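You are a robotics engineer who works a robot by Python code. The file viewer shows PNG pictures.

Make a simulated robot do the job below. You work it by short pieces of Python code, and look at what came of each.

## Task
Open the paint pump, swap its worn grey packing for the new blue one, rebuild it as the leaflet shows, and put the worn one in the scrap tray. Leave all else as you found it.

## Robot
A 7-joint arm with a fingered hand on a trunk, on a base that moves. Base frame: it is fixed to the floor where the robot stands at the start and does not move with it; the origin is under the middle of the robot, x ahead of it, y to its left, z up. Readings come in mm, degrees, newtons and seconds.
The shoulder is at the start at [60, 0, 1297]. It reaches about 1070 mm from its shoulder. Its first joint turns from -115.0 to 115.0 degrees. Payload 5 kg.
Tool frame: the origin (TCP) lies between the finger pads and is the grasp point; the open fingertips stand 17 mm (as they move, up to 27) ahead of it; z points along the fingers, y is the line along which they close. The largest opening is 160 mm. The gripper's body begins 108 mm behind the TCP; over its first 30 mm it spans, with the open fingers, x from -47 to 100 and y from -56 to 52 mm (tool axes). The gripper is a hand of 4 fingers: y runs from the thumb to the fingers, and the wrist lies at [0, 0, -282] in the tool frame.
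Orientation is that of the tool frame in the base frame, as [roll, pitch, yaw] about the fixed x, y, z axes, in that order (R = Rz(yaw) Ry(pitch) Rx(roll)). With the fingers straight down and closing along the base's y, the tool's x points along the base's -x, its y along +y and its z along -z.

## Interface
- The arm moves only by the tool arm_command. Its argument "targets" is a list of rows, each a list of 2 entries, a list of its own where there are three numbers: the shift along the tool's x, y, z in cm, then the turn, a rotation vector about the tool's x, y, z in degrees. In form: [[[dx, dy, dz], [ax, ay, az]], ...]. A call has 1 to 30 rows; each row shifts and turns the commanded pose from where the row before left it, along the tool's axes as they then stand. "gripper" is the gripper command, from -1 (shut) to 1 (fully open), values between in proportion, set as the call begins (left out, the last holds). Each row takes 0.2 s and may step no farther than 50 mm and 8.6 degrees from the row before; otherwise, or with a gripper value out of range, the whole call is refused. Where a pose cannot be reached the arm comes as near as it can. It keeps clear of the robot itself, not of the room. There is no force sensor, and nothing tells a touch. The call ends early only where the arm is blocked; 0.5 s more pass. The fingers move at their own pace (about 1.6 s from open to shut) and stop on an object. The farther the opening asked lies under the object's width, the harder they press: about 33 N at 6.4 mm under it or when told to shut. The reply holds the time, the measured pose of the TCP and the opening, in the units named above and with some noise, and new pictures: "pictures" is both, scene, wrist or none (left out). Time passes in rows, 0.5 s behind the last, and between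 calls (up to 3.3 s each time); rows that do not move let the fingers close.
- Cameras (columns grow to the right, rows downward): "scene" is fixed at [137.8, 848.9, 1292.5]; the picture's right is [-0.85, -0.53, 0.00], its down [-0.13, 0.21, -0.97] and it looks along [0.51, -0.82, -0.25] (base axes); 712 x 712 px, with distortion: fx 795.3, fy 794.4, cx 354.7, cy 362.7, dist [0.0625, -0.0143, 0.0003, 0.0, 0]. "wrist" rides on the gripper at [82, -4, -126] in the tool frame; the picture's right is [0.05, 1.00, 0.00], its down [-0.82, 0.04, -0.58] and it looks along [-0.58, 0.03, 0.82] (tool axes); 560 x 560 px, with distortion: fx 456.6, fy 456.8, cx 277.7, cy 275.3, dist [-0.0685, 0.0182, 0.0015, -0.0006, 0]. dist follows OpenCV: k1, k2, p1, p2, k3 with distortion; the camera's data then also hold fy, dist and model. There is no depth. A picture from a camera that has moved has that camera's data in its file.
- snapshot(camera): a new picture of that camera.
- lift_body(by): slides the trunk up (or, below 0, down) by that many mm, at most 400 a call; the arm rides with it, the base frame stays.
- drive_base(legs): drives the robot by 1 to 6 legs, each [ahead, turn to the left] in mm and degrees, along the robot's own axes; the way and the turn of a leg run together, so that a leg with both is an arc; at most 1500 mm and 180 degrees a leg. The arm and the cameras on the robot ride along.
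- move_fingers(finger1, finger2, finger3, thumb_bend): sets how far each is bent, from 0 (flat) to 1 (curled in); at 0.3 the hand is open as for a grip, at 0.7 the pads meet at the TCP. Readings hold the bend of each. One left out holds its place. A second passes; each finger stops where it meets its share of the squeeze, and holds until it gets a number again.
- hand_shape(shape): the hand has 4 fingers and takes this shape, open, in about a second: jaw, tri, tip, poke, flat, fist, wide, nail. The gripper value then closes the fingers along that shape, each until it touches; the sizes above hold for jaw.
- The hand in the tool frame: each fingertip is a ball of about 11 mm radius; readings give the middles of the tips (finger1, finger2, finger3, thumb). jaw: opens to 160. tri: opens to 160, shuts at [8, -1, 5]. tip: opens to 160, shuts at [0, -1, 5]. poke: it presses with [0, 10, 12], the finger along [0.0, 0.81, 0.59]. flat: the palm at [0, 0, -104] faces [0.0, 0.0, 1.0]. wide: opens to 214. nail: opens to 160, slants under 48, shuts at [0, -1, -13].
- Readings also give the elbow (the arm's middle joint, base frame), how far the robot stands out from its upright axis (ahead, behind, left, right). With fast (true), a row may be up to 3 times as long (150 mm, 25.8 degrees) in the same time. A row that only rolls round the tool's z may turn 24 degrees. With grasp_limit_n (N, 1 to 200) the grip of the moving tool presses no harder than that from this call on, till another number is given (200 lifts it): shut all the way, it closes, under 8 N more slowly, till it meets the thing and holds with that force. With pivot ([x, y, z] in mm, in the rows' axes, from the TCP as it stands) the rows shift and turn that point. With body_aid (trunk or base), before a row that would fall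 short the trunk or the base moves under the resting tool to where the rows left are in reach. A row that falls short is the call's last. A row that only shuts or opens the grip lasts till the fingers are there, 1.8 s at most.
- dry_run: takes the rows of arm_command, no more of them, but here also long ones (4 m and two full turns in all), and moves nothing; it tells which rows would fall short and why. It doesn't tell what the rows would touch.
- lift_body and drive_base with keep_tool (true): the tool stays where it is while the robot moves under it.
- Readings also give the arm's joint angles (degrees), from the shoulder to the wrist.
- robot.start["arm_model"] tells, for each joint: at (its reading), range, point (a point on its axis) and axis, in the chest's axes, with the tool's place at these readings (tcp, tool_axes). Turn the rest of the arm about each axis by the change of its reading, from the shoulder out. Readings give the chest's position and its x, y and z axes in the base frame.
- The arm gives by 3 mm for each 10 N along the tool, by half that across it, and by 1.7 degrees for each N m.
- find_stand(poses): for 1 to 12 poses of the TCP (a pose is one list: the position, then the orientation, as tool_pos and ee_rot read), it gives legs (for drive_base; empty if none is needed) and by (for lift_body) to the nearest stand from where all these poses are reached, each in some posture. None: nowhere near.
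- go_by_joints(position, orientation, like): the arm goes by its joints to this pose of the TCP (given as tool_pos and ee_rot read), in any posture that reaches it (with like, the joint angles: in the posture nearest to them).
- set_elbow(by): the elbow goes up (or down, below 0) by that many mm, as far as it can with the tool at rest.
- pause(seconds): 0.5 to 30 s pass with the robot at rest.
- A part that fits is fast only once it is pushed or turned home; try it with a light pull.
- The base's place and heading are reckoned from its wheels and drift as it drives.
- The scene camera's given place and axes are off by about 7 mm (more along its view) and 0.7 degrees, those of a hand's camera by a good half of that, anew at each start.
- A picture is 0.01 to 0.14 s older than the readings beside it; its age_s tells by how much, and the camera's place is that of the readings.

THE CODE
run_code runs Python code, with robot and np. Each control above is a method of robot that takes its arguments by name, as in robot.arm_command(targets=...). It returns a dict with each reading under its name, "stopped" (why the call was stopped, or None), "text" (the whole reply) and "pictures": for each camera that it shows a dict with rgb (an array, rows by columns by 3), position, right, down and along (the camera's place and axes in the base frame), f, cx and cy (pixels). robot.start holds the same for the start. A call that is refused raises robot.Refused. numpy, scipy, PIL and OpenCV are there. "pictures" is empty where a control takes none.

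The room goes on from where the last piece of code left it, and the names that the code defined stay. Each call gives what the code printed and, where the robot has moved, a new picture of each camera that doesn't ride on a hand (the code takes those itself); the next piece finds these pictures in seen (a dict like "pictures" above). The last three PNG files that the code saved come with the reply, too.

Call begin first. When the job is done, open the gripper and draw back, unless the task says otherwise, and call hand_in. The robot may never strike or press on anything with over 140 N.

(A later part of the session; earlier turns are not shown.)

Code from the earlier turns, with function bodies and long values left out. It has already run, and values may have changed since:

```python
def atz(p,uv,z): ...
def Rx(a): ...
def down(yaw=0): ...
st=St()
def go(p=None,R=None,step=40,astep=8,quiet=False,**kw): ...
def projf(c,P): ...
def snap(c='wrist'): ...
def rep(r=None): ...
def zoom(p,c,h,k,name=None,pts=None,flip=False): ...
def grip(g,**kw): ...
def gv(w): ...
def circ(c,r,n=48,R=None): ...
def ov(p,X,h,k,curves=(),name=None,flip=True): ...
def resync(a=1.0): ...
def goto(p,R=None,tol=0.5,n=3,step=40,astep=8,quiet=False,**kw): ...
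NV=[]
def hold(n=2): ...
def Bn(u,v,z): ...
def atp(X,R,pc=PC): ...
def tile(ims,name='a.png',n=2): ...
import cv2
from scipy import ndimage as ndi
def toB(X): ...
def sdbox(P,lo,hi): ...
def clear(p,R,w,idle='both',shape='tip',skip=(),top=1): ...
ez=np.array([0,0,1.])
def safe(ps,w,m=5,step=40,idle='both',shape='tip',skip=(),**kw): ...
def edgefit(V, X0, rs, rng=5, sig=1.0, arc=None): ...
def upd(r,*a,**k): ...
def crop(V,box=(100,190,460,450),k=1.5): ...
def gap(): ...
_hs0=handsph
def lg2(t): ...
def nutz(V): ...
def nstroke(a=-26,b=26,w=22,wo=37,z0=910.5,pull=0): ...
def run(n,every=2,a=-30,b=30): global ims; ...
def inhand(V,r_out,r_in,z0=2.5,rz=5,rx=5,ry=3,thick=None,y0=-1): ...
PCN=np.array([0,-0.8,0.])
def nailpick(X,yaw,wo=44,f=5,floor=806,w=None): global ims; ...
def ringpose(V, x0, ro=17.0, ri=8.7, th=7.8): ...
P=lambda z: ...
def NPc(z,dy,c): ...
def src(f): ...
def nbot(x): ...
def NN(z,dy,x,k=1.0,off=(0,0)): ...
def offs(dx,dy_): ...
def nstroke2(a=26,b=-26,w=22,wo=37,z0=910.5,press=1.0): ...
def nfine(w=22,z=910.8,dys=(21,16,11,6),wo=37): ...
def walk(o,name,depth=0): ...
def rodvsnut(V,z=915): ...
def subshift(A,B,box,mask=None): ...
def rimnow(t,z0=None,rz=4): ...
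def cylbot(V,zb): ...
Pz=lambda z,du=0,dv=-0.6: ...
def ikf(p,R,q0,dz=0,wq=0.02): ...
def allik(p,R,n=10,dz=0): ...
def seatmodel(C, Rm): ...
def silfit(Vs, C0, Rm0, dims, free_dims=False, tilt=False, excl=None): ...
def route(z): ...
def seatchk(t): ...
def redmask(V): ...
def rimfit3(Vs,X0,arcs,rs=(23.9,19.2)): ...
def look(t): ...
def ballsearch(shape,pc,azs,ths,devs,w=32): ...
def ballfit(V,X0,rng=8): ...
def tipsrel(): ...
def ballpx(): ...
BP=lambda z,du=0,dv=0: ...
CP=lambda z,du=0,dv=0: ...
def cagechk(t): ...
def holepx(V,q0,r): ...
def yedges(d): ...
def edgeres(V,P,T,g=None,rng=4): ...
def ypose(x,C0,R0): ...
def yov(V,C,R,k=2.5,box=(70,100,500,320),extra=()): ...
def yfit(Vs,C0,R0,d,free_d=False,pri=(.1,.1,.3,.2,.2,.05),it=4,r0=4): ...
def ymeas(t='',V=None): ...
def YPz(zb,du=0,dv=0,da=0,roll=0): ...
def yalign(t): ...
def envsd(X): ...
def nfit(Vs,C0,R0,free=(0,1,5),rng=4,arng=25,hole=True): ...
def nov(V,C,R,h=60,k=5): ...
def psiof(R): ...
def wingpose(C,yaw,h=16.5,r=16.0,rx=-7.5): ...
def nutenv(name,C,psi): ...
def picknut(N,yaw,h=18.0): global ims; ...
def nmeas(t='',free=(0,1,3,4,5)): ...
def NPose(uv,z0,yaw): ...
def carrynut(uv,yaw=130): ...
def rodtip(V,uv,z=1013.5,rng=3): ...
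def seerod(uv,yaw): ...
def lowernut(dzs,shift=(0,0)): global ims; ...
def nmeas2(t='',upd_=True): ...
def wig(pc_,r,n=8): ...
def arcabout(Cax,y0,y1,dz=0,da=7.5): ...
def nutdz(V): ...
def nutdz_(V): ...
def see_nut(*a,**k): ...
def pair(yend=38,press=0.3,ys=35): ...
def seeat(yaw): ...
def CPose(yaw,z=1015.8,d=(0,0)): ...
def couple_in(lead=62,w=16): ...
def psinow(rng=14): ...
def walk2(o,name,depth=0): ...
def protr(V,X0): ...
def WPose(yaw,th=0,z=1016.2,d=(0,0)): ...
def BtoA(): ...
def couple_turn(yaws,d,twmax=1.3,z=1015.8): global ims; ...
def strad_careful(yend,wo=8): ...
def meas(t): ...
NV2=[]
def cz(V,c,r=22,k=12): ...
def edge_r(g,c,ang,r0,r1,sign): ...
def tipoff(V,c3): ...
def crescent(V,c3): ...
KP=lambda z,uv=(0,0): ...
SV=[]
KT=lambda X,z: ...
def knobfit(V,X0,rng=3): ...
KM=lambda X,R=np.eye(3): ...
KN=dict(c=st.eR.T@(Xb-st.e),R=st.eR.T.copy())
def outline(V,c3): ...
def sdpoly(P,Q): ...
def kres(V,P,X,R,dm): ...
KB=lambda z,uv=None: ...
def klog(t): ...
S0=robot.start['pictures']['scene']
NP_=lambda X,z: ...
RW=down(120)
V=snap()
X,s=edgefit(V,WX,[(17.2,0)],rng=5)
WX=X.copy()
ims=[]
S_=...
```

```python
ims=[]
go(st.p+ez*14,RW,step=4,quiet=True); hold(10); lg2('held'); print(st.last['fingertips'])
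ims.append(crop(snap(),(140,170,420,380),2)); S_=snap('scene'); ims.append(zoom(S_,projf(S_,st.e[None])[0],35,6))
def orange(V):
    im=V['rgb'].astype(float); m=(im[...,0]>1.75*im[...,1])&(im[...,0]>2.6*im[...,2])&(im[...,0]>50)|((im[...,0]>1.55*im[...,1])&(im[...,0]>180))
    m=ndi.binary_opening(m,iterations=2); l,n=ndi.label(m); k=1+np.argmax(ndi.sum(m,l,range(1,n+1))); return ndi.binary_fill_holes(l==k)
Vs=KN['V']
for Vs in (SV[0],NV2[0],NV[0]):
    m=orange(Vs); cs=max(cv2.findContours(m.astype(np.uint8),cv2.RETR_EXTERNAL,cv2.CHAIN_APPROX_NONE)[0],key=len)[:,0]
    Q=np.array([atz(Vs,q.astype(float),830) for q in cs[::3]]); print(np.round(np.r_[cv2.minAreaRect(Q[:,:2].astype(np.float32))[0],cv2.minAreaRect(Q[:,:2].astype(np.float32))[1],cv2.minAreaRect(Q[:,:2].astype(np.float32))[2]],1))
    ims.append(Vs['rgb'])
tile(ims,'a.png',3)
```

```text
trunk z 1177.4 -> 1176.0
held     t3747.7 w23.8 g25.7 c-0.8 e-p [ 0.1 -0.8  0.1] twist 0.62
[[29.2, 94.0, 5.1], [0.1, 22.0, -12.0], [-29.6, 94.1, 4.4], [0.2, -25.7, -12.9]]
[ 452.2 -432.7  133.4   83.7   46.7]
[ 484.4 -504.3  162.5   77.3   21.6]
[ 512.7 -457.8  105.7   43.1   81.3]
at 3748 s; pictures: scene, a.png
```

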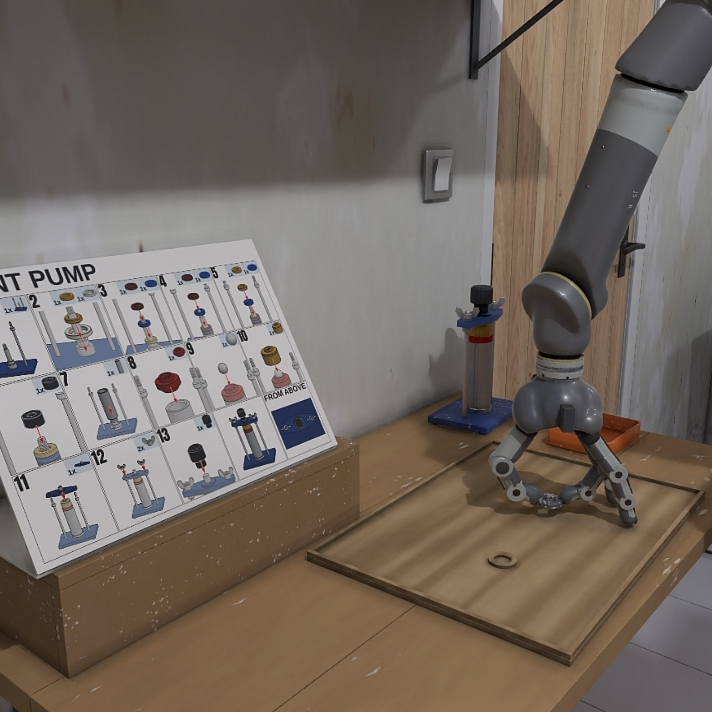

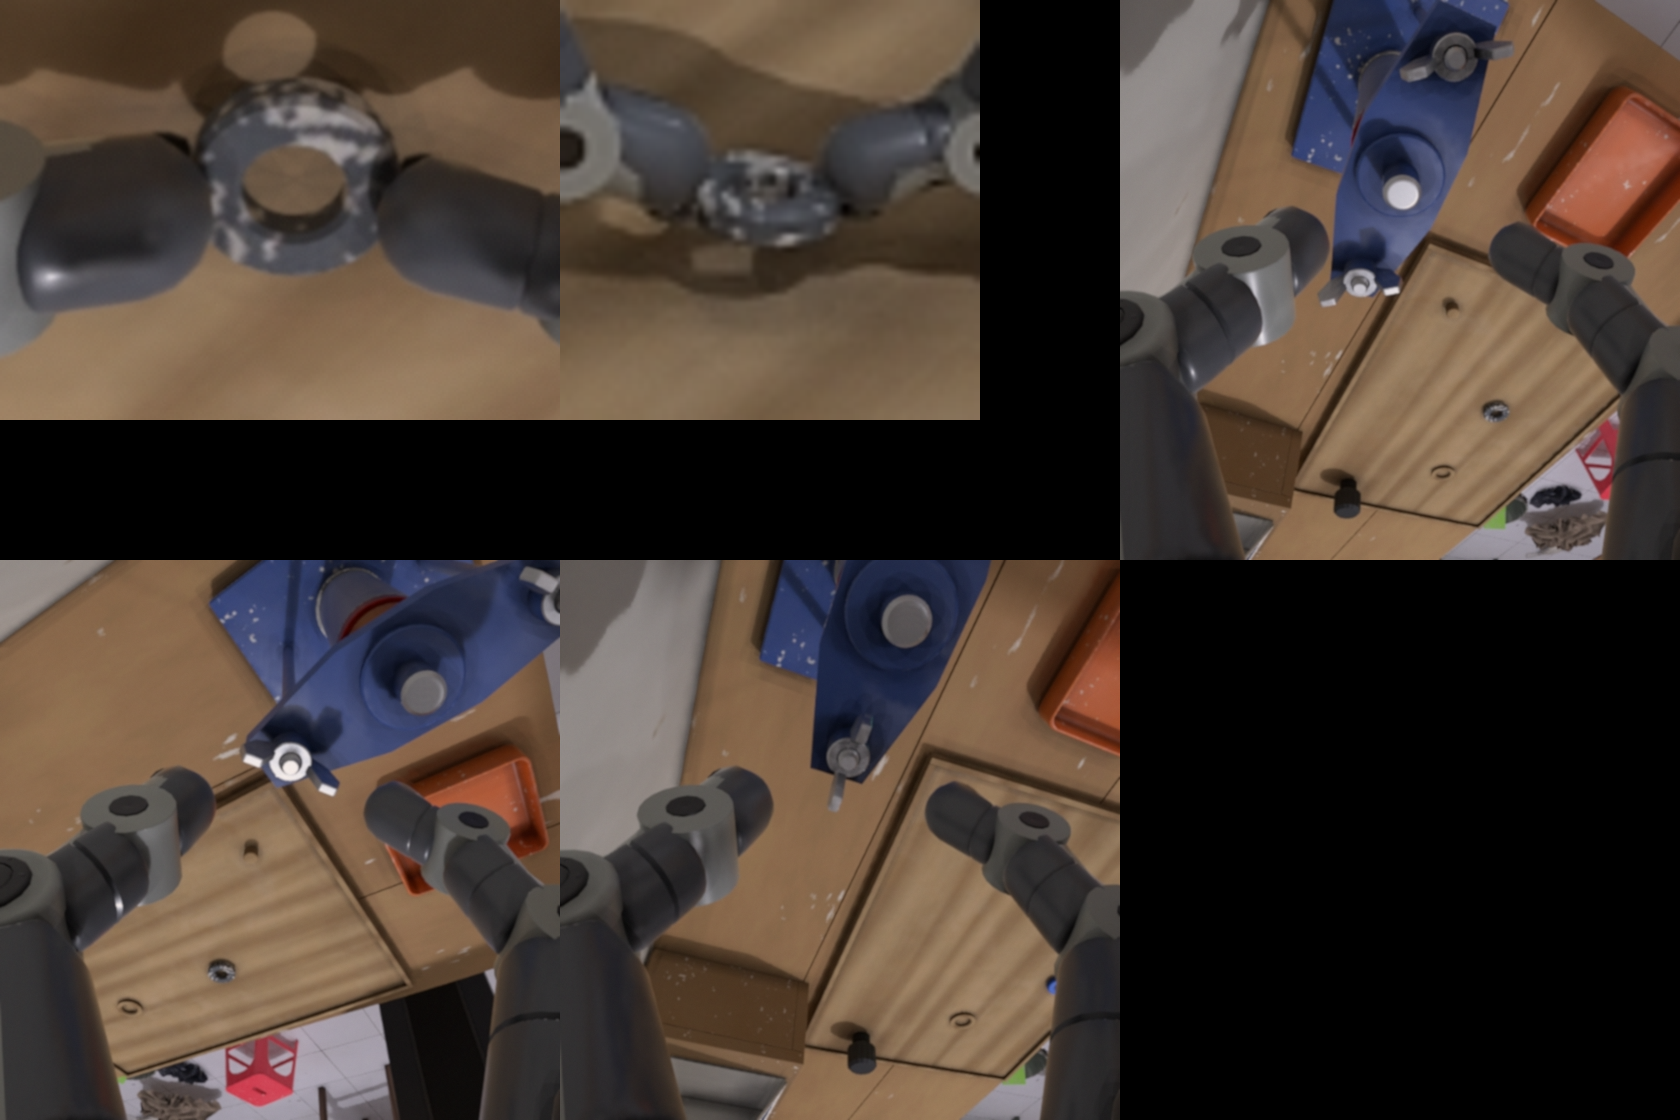

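```python
ps=[(np.r_[st.p[:2],862.],RW),(NP_((465,-300),862),RW),(NP_((470,-400),866),RW)]
safe(ps,25,m=5,step=14,shape='nail'); hold(1); lg2('near'); V=snap(); S_=snap('scene')
tile([V['rgb'],crop(S_,(520,330,670,480),4)],'a.png',2)
```

```text
[(5.1, 'tray', 'idle-30_tip'), (35.5, 'scrap', 'idle+30_tip'), (23.5, 'scrap', 'idle+30_tip')]
every row is in reach

trunk z 1176.0 -> 1177.4
t 3753.0 est [ 472.95 -400.47  864.51] err [ 3.64 -0.07 -1.49] [ 0.29 -0.16  0.65] w 23.5 q [-10.3, 34.7, -25.8, 123.1, 23.4, 33.2, 94.3] elbz 1474.9 
near     t3753.3 w23.5 g25.7 c-0.8 e-p [ 1.2 -2.8  1.6] twist 0.63
at 3753 s; pictures: scene, a.png
```

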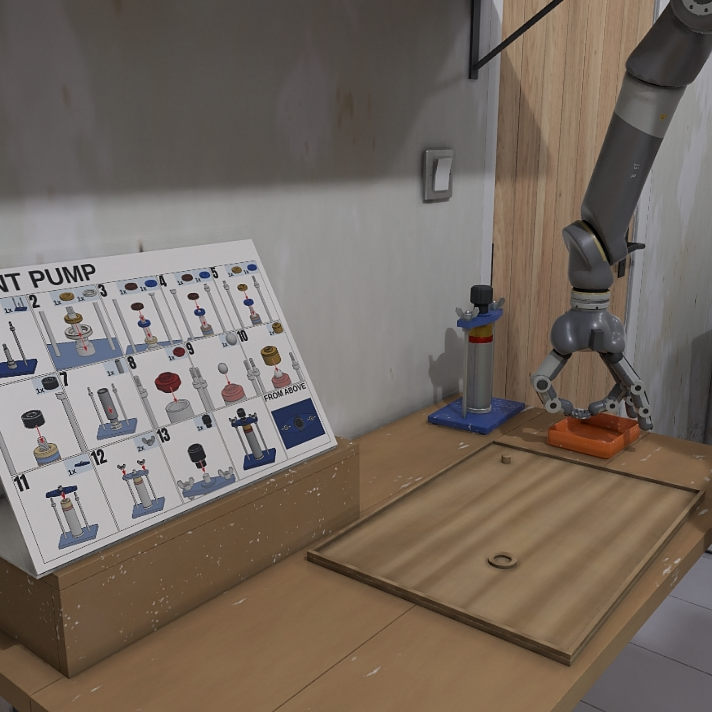

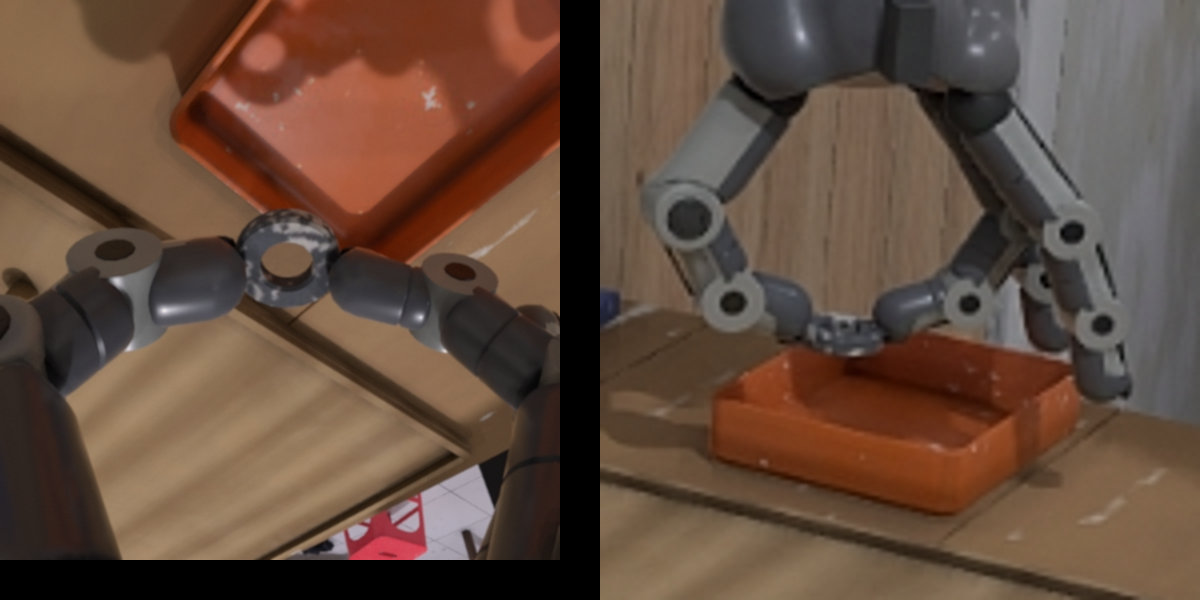

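```python
for q in ((166,126),(257,0),(410,262),(560,145),(255,215)): print(q,np.round(atz(V,np.array(q,float),830),1),np.round(toB(atz(V,np.array(q,float),830)[None])[0],1))
for q in ((208,90),(358,215)): print('floor',q,np.round(toB(atz(V,np.array(q,float),803)[None])[0],1))
for q in ((548,429.5),(608.75,443.75),(641.25,421.25)): print('scene',np.round(toB(atz(S_,np.array(q,float),830)[None])[0],1))
for Vs,qs in ((SV[0],((500,86),(405,220),(560,130),(493,262))),(NV2[0],((525,183),(380,225),(550,280),(410,337)))):
    for q in qs: print('old',q,np.round(toB(atz(Vs,np.array(q,float),830)[None])[0],1))
print(Bn(0,0,0),Bn(1,0,0)-Bn(0,0,0))
```

```text
(166, 126) [ 526.9 -403.2  830. ] [-171.    50.5  830. ]
(257, 0) [ 520.9 -454.1  830. ] [-169.5   -0.8  830. ]
(410, 262) [ 416.1 -408.4  830. ] [-279.9   29.1  830. ]
(560, 145) [ 405.2 -477.5  830. ] [-280.5  -40.8  830. ]
(255, 215) [ 481.9 -390.7  830. ] [-217.3   56.3  830. ]
floor (208, 90) [-175.5   38.1  803. ]
floor (358, 215) [-260.3   36.   803. ]
scene [-174.8   55.5  830. ]
scene [-279.5   54.8  830. ]
scene [-278.9  -83.7  830. ]
old (500, 86) [-161.3  -85.   830. ]
old (405, 220) [-163.1   46.3  830. ]
old (560, 130) [-231.5  -82.3  830. ]
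old (493, 262) [-270.4   45.2  830. ]
old (525, 183) [-159.9  -86.   830. ]
old (380, 225) [-141.7   34.8  830. ]
old (550, 280) [-271.3  -88.   830. ]
old (410, 337) [-278.1   53.9  830. ]
[ 688.66 -478.08    0.  ] [ 0.99 -0.15  0.  ]
at 3753 s; pictures: none, as the robot has not moved
```

```python
_envB=envsd
def envsd(X):
    d_=_envB(X); B=toB(X); u0,u1,v0,v1=-280,-166,-85,55
    d_['scrap']=np.min([sdbox(B,(u0,v0,800),(u1,v1,803)),sdbox(B,(u0,v0,800),(u0+4,v1,831)),sdbox(B,(u1-4,v0,800),(u1,v1,831)),sdbox(B,(u0,v0,800),(u1,v0+4,831)),sdbox(B,(u0,v1-4,800),(u1,v1,831))],axis=0)
    return d_
res=[]
for y in (120,135,145,160,171.25):
  for rx in (0,-6,6):
    for z in (822,):
        R=down(y)@Rx(rx); b=max((min(clear(atp(Bn(-223+du,-15+dv,z),R,PCN),R,w,'both','nail')[0] for w in (25,36)),du,dv) for du in (-10,0,10) for dv in (-15,-8,0,8))
        print(y,rx,z,b,clear(atp(Bn(-223+b[1],-15+b[2],z),R,PCN),R,36,'both','nail'))
```

```text
120 0 822 (0.0, -10, 0) (0.1, 'scrap', 'f2_hub')
120 -6 822 (3.4, -10, 0) (3.4, 'scrap', 'th_hub')
120 6 822 (-2.6, 10, -8) (-2.6, 'bench', 'idle-30_tip')
135 0 822 (6.1, 0, 0) (6.1, 'scrap', 'th_hub')
135 -6 822 (6.8, -10, -8) (6.8, 'scrap', 'f2_hub')
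135 6 822 (-2.6, 10, 8) (-2.6, 'bench', 'idle-30_tip')
145 0 822 (4.7, -10, 0) (4.7, 'scrap', 'th_hub')
145 -6 822 (8.0, -10, -8) (8.0, 'scrap', 'f2_hub')
145 6 822 (-2.6, -10, 8) (-2.6, 'bench', 'idle-30_tip')
160 0 822 (2.4, 10, 0) (2.4, 'scrap', 'th_hub')
160 -6 822 (5.5, 10, -8) (5.5, 'scrap', 'th_hub')
160 6 822 (-2.6, 10, 0) (-2.6, 'bench', 'idle-30_tip')
171.25 0 822 (3.0, 10, 0) (3.0, 'scrap', 'th_hub')
171.25 -6 822 (6.1, 10, -8) (6.1, 'scrap', 'th_hub')
171.25 6 822 (-2.6, 10, 8) (-2.6, 'bench', 'idle-30_tip')
at 3753 s; pictures: none, as the robot has not moved
```

```python
RS=down(140)@Rx(-6); SPs=lambda z: atp(Bn(-228,-21,z),RS,PCN)
print([ (z,clear(SPs(z),RS,25,'both','nail'),clear(SPs(z),RS,36,'both','nail')) for z in (826,822,819,816)])
safe([(SPs(862),RS)],25,m=5,step=12,astep=4,shape='nail'); resync(0.9); goto(SPs(845),RS,step=8,quiet=True); hold(1); lg2('845')
V=snap(); S_=snap('scene')
rim=np.array([Bn(u,v,830) for u in np.linspace(-280,-166,30) for v in (-85,55)]+[Bn(u,v,830) for u in (-280,-166) for v in np.linspace(-85,55,30)])
tile([zoom(V,np.array([280,280]),279,1,None,projf(V,rim),False),crop(S_,(520,330,670,480),4)],'a.png',2)
```

```text
[(826, (13.4, 'scrap', 'idle-30_tip'), (10.2, 'scrap', 'th_hub')), (822, (12.3, 'scrap', 'f2_hub'), (8.4, 'scrap', 'th_hub')), (819, (10.3, 'scrap', 'f2_hub'), (7.4, 'scrap', 'f2_hub')), (816, (8.6, 'scrap', 'idle-30_hub'), (5.1, 'scrap', 'f2_hub'))]
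[(20.7, 'scrap', 'idle+30_tip')]
every row is in reach

t 3755.0 est [ 463.66 -465.79  859.61] err [ 4.14  0.36 -2.48] [0.3  0.06 0.47] w 23.5 q [-5.7, 37.9, -26.4, 118.5, 11.9, 35.1, 79.6] elbz 1463.2 
845      t3756.9 w23.8 g26.4 c-1.2 e-p [ 0.   0.1 -0.1] twist 0.47
at 3757 s; pictures: scene, a.png
```

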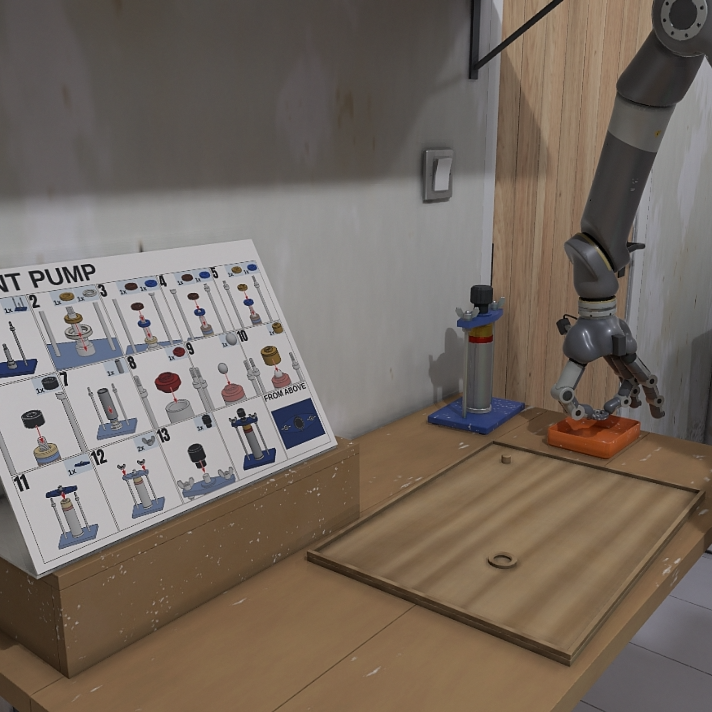

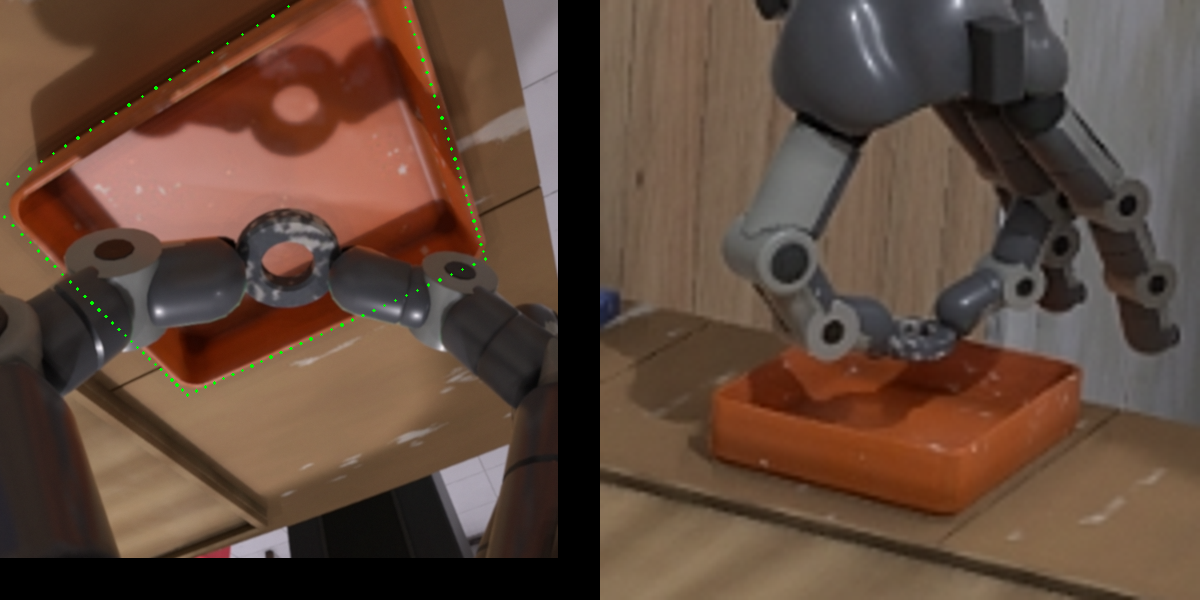

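```python
ims=[]
for z in (832,825,820):
    go(SPs(z),RS,step=5,quiet=True); lg2('z%d'%z)
    if np.abs(st.e-st.p).max()>3: break
ims.append(crop(snap('scene'),(520,330,670,480),3.7))
grip(gv(35),grasp_limit_n=200); hold(4); lg2('open'); V=snap(); ims.append(V['rgb'])
go(SPs(880),RS,step=10,quiet=True); hold(2); V=snap(); ims.append(V['rgb']); ims.append(crop(snap('scene'),(520,330,670,480),3.7))
tile(ims,'a.png',2)
```

```text
z832     t3757.9 w23.8 g26.4 c-1.2 e-p [0.2 0.  0.3] twist 0.60
z825     t3758.6 w23.8 g26.4 c-1.2 e-p [0.1 0.4 0.2] twist 0.53
z820     t3759.3 w23.7 g26.4 c-1.2 e-p [-0.5  0.3 -0.7] twist 0.47
open     t3761.8 w34.5 g36.3 c-0.0 e-p [-0.4  0.3 -0.8] twist 0.53
at 3764 s; pictures: scene, a.png
```

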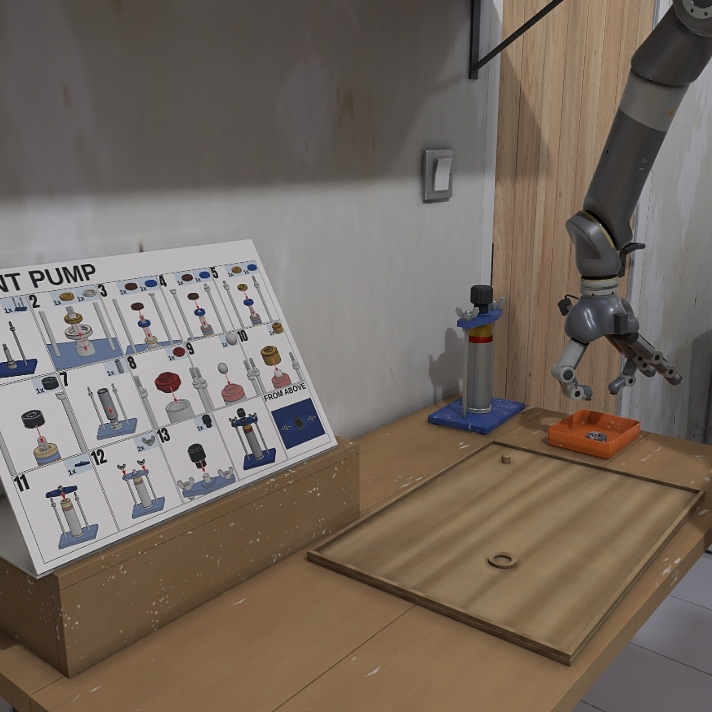

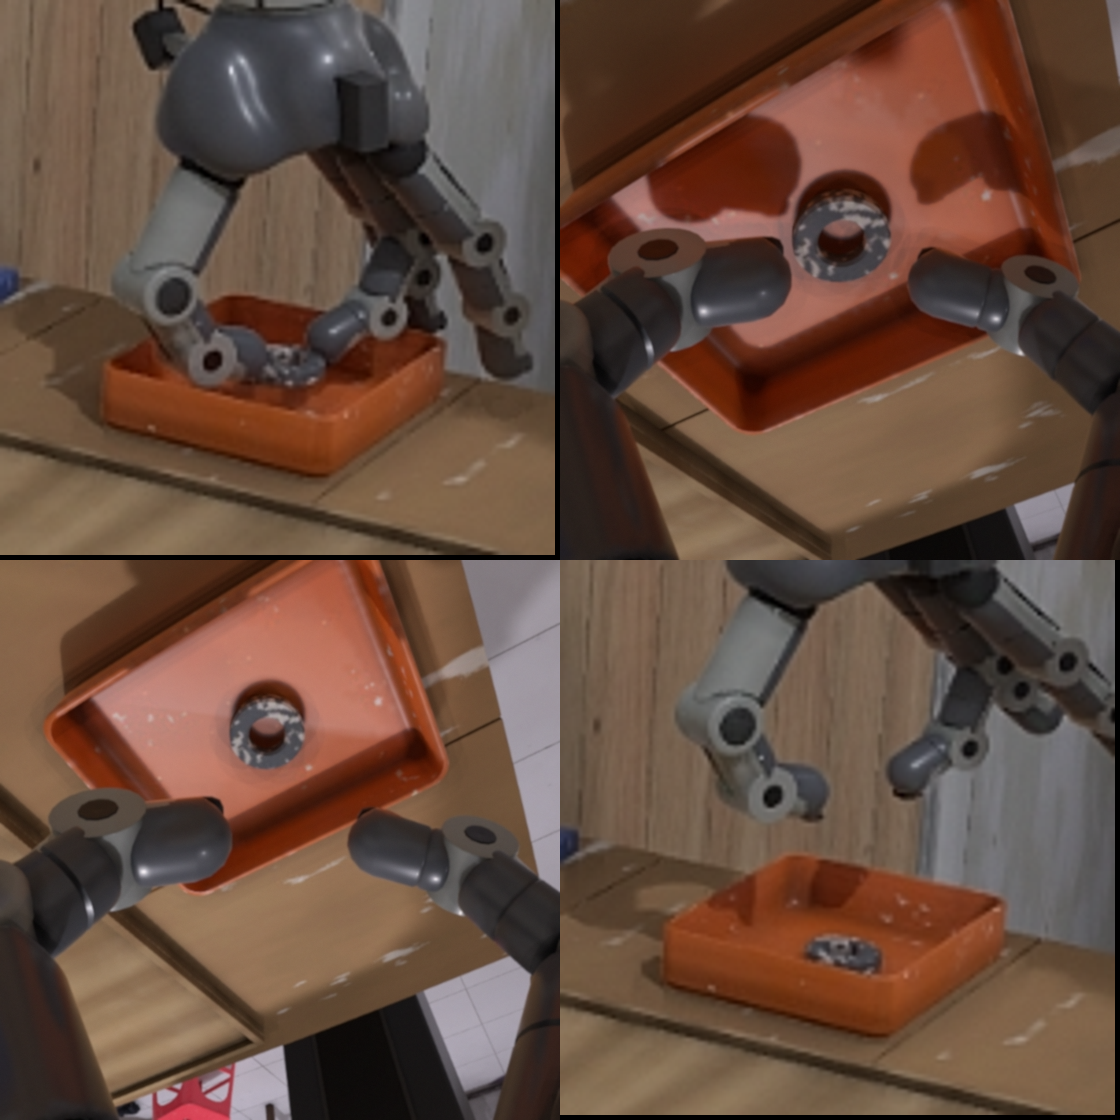

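```python
ps=[(SPs(960),RS),(np.array([420,-250,1060.]),down(140)),(np.array([400,-150,1100.]),down(140))]
safe(ps,36,m=10,step=30,shape='nail')
upd(robot.hand_shape(shape='jaw')); grip(1,grasp_limit_n=200); upd(robot.pause(seconds=3)); rep()
S1=snap('scene'); V=snap()
a=S0['rgb'].astype(float); b=S1['rgb'].astype(float); b2=b*(a.mean()/b.mean())
df=np.clip(np.abs(cv2.GaussianBlur(a,(0,0),1)-cv2.GaussianBlur(b2,(0,0),1)).max(2)*5,0,255).astype(np.uint8)
tile([S0['rgb'],S1['rgb'],np.dstack([df]*3),V['rgb']],'a.png',2)
tile([crop(S0,(400,130,660,470),3),crop(S1,(400,130,660,470),3)],'b.png',2)
tile([crop(S1,(0,230,350,590),4)],'c.png',1)
```

```text
[(49.4, 'scrap', 'idle-30_tip'), (123.0, 'spigot', 'cam'), (221.2, 'scrap', 'idle+30_tip')]
every row is in reach

t 3767.7 est [ 397.53 -153.11 1102.29] err [-2.47 -3.11  2.29] [-0.02 -0.09  0.27] w 34.5 q [-42.3, -5.2, -17.7, 128.1, -20.1, 66.6, 130.7] elbz 1567.1 
t 3771.9 est [ 397.46 -152.88 1102.21] err [-2.54 -2.88  2.21] [ 0.16 -0.07  0.3 ] w 159.4 q [-42.3, -5.2, -17.8, 128.1, -19.9, 66.6, 130.5] elbz 1567.1
at 3772 s; pictures: scene, a.png, b.png, c.png
```

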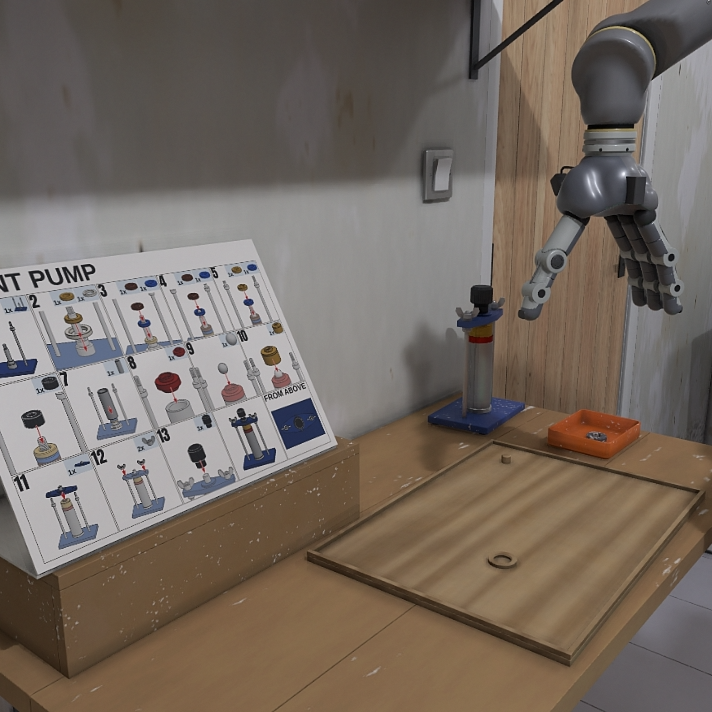

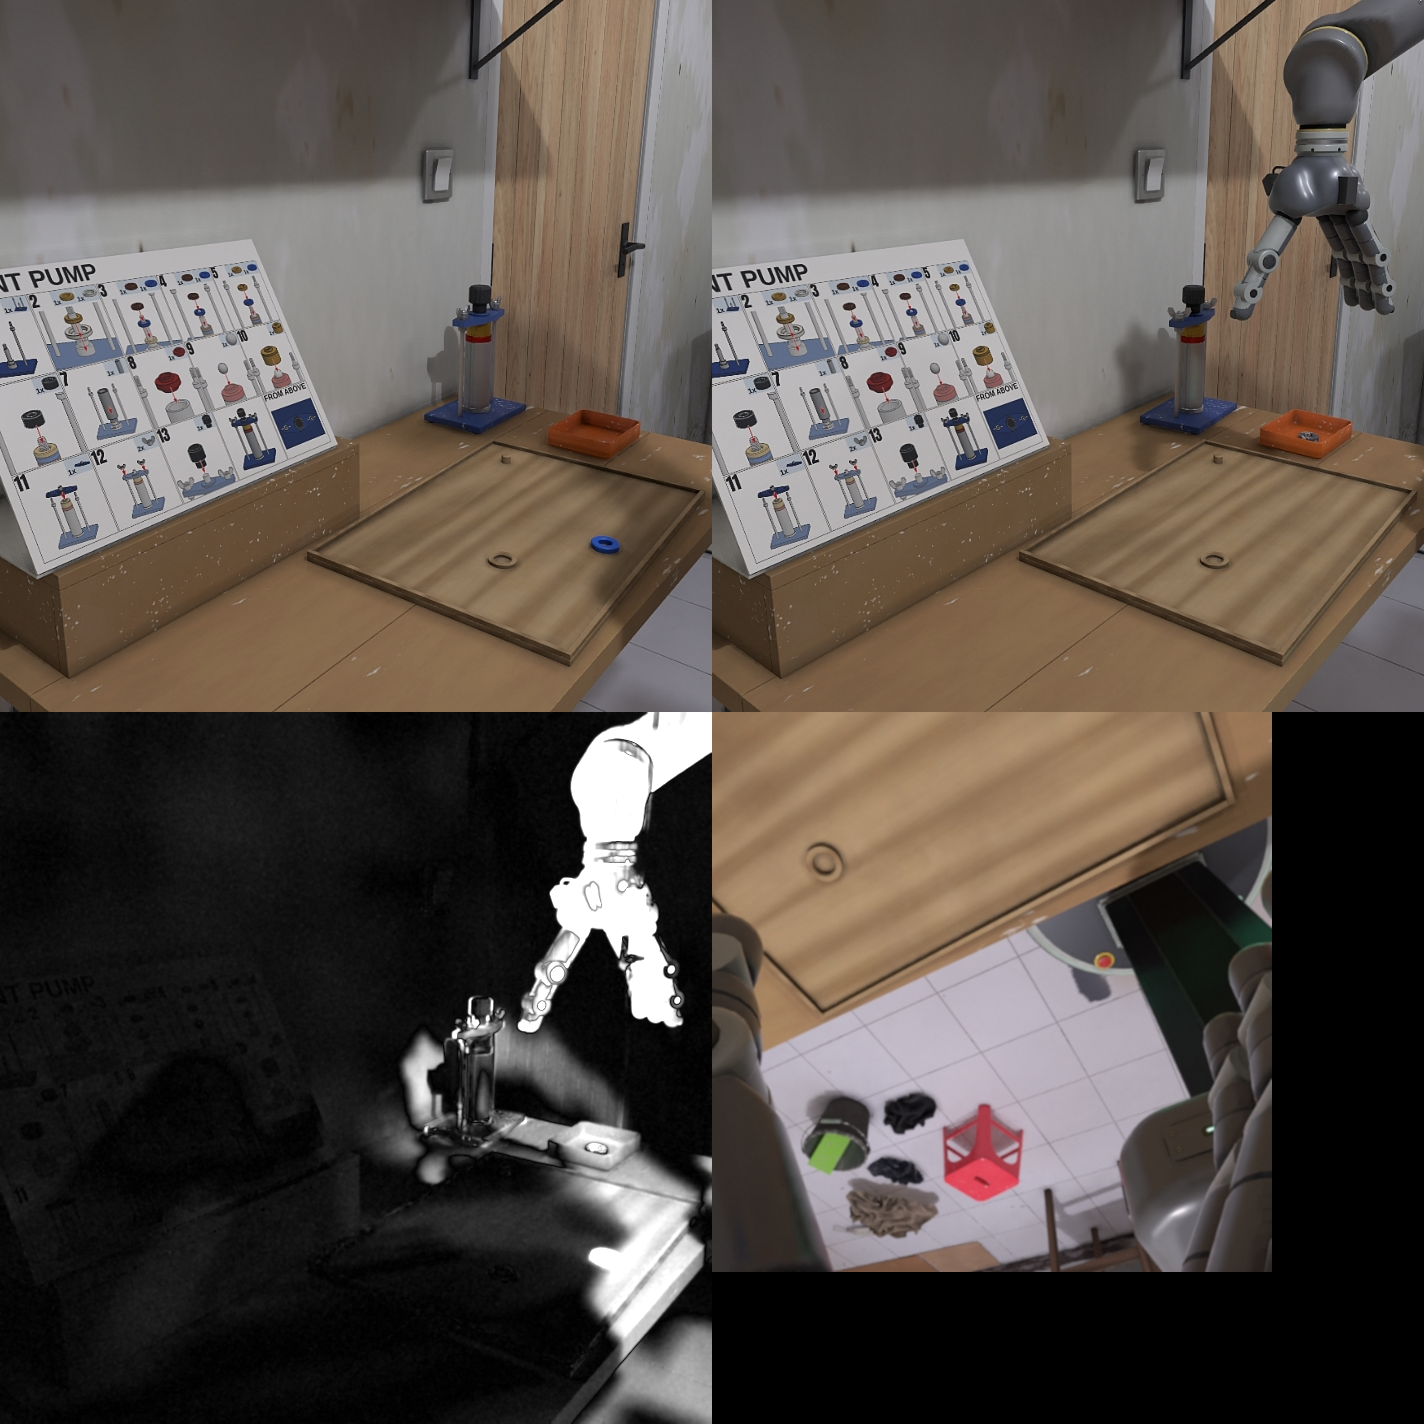

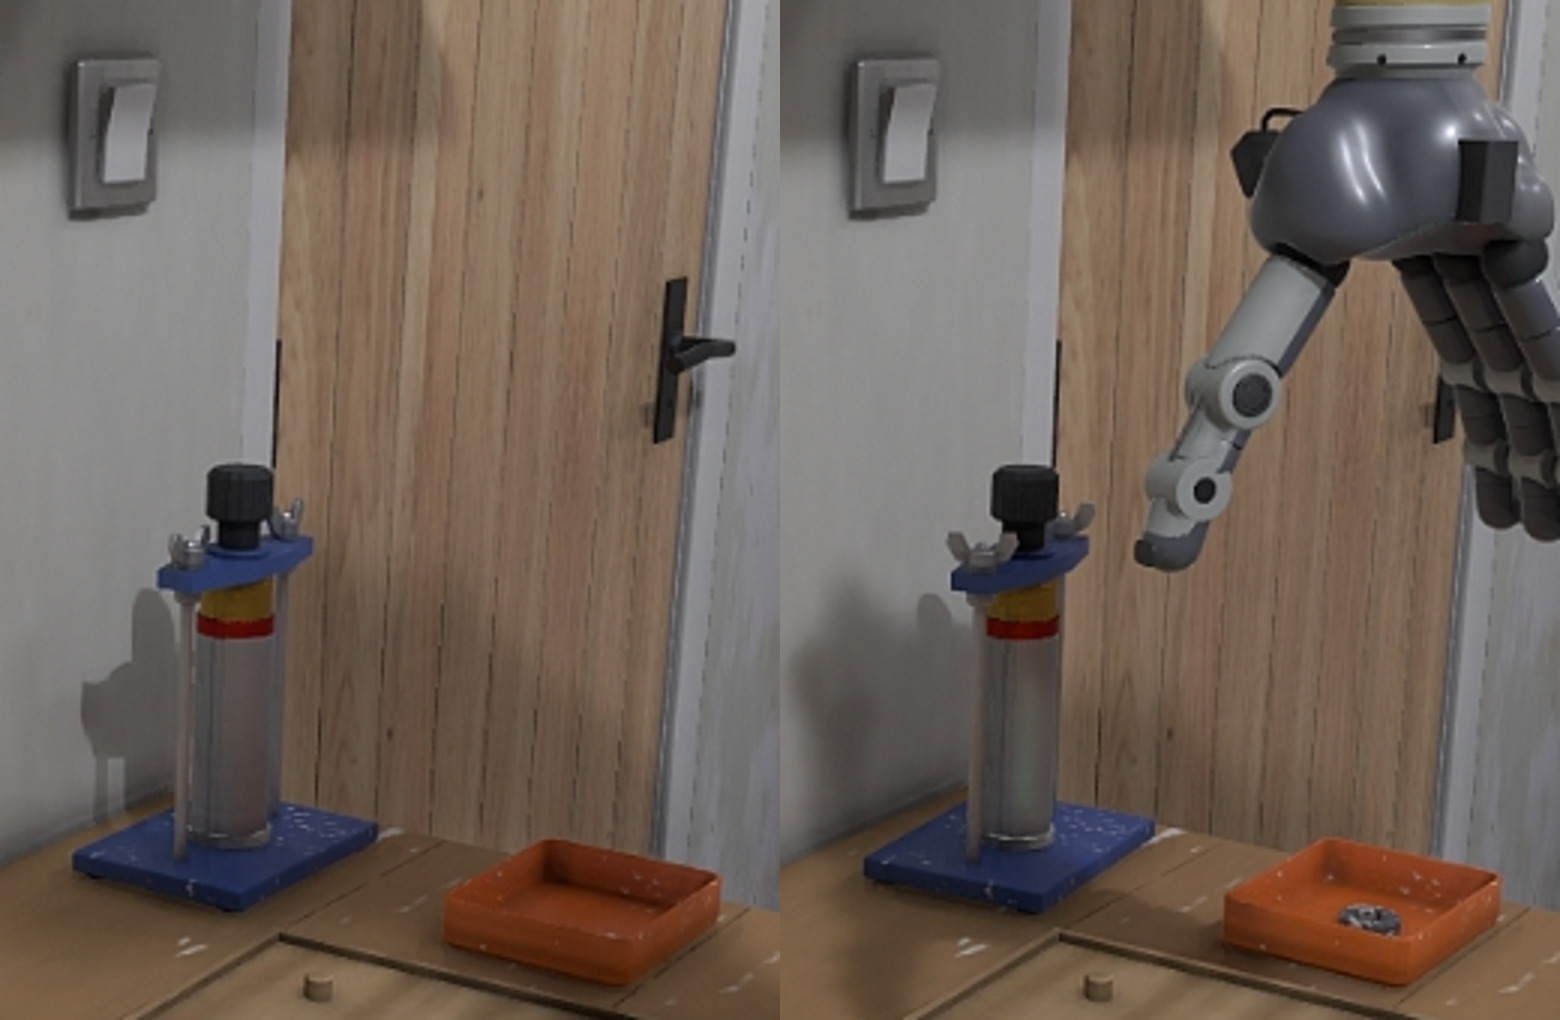

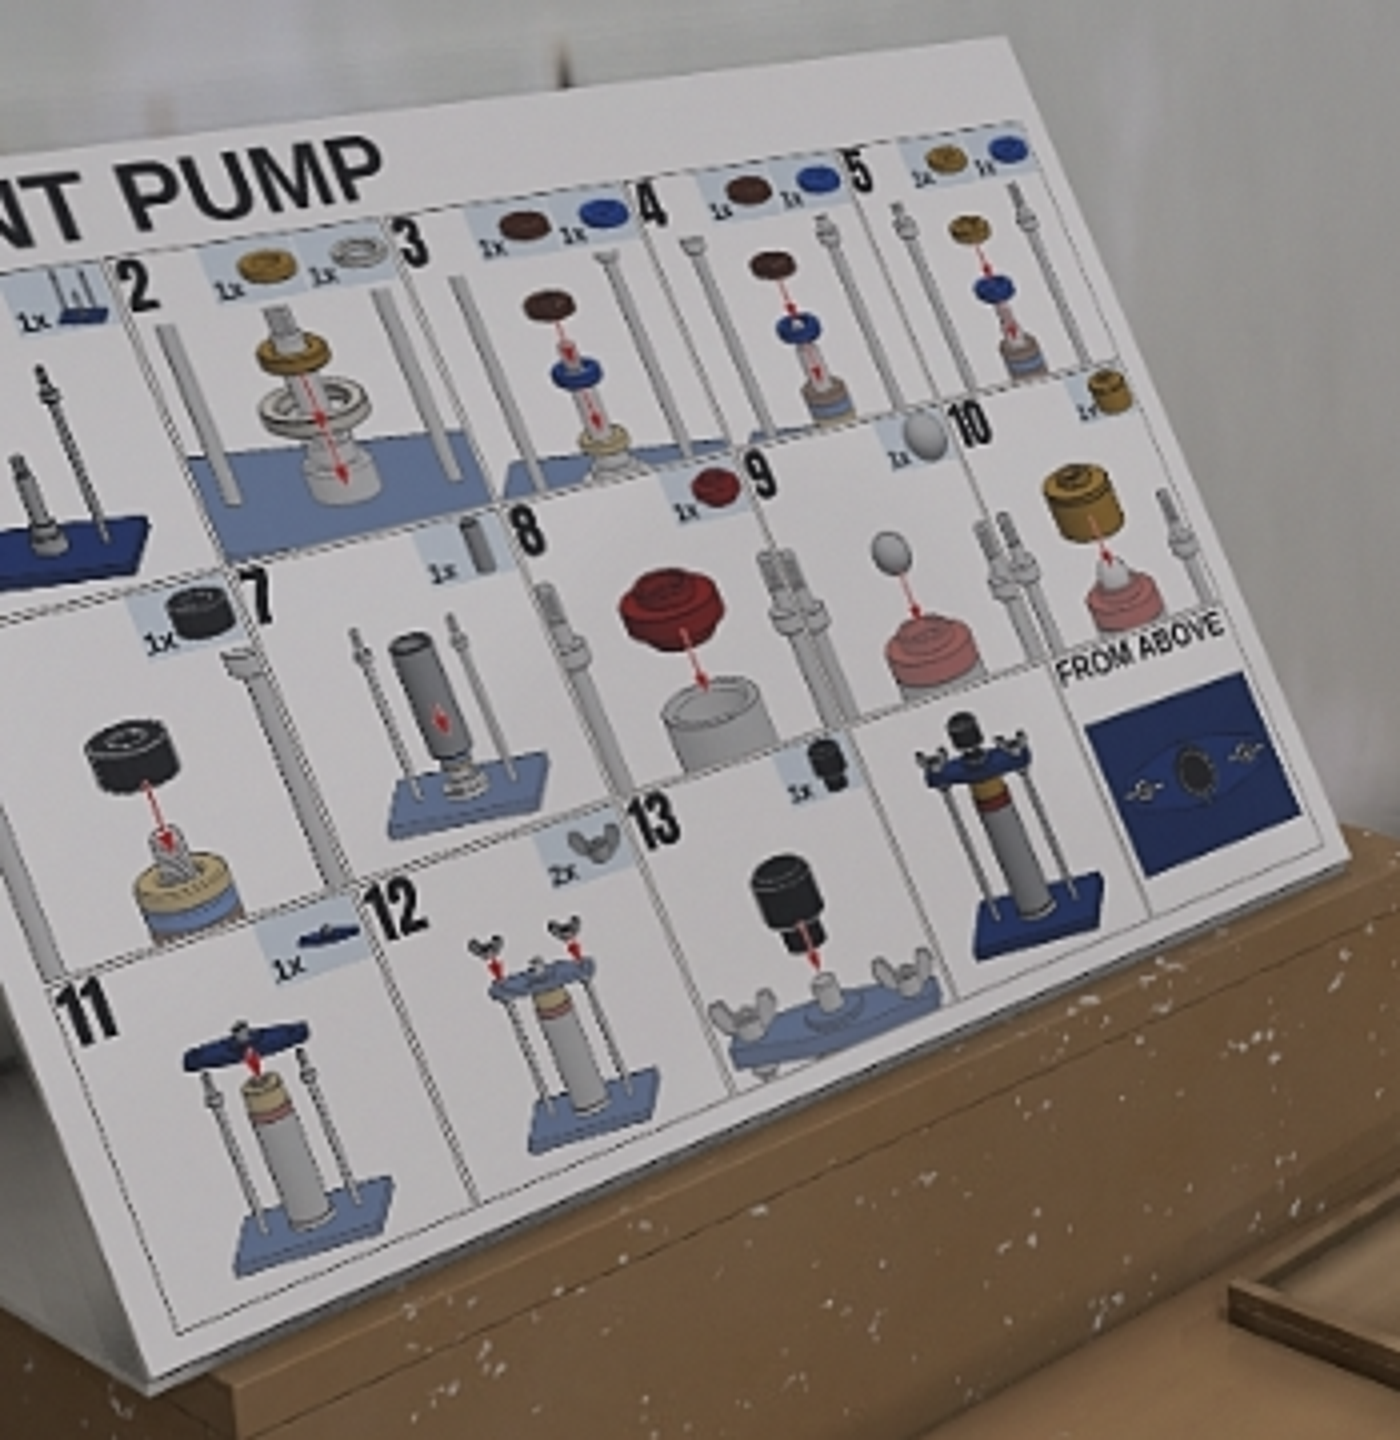

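Request:
hand_in()

```text
Handed in.
```

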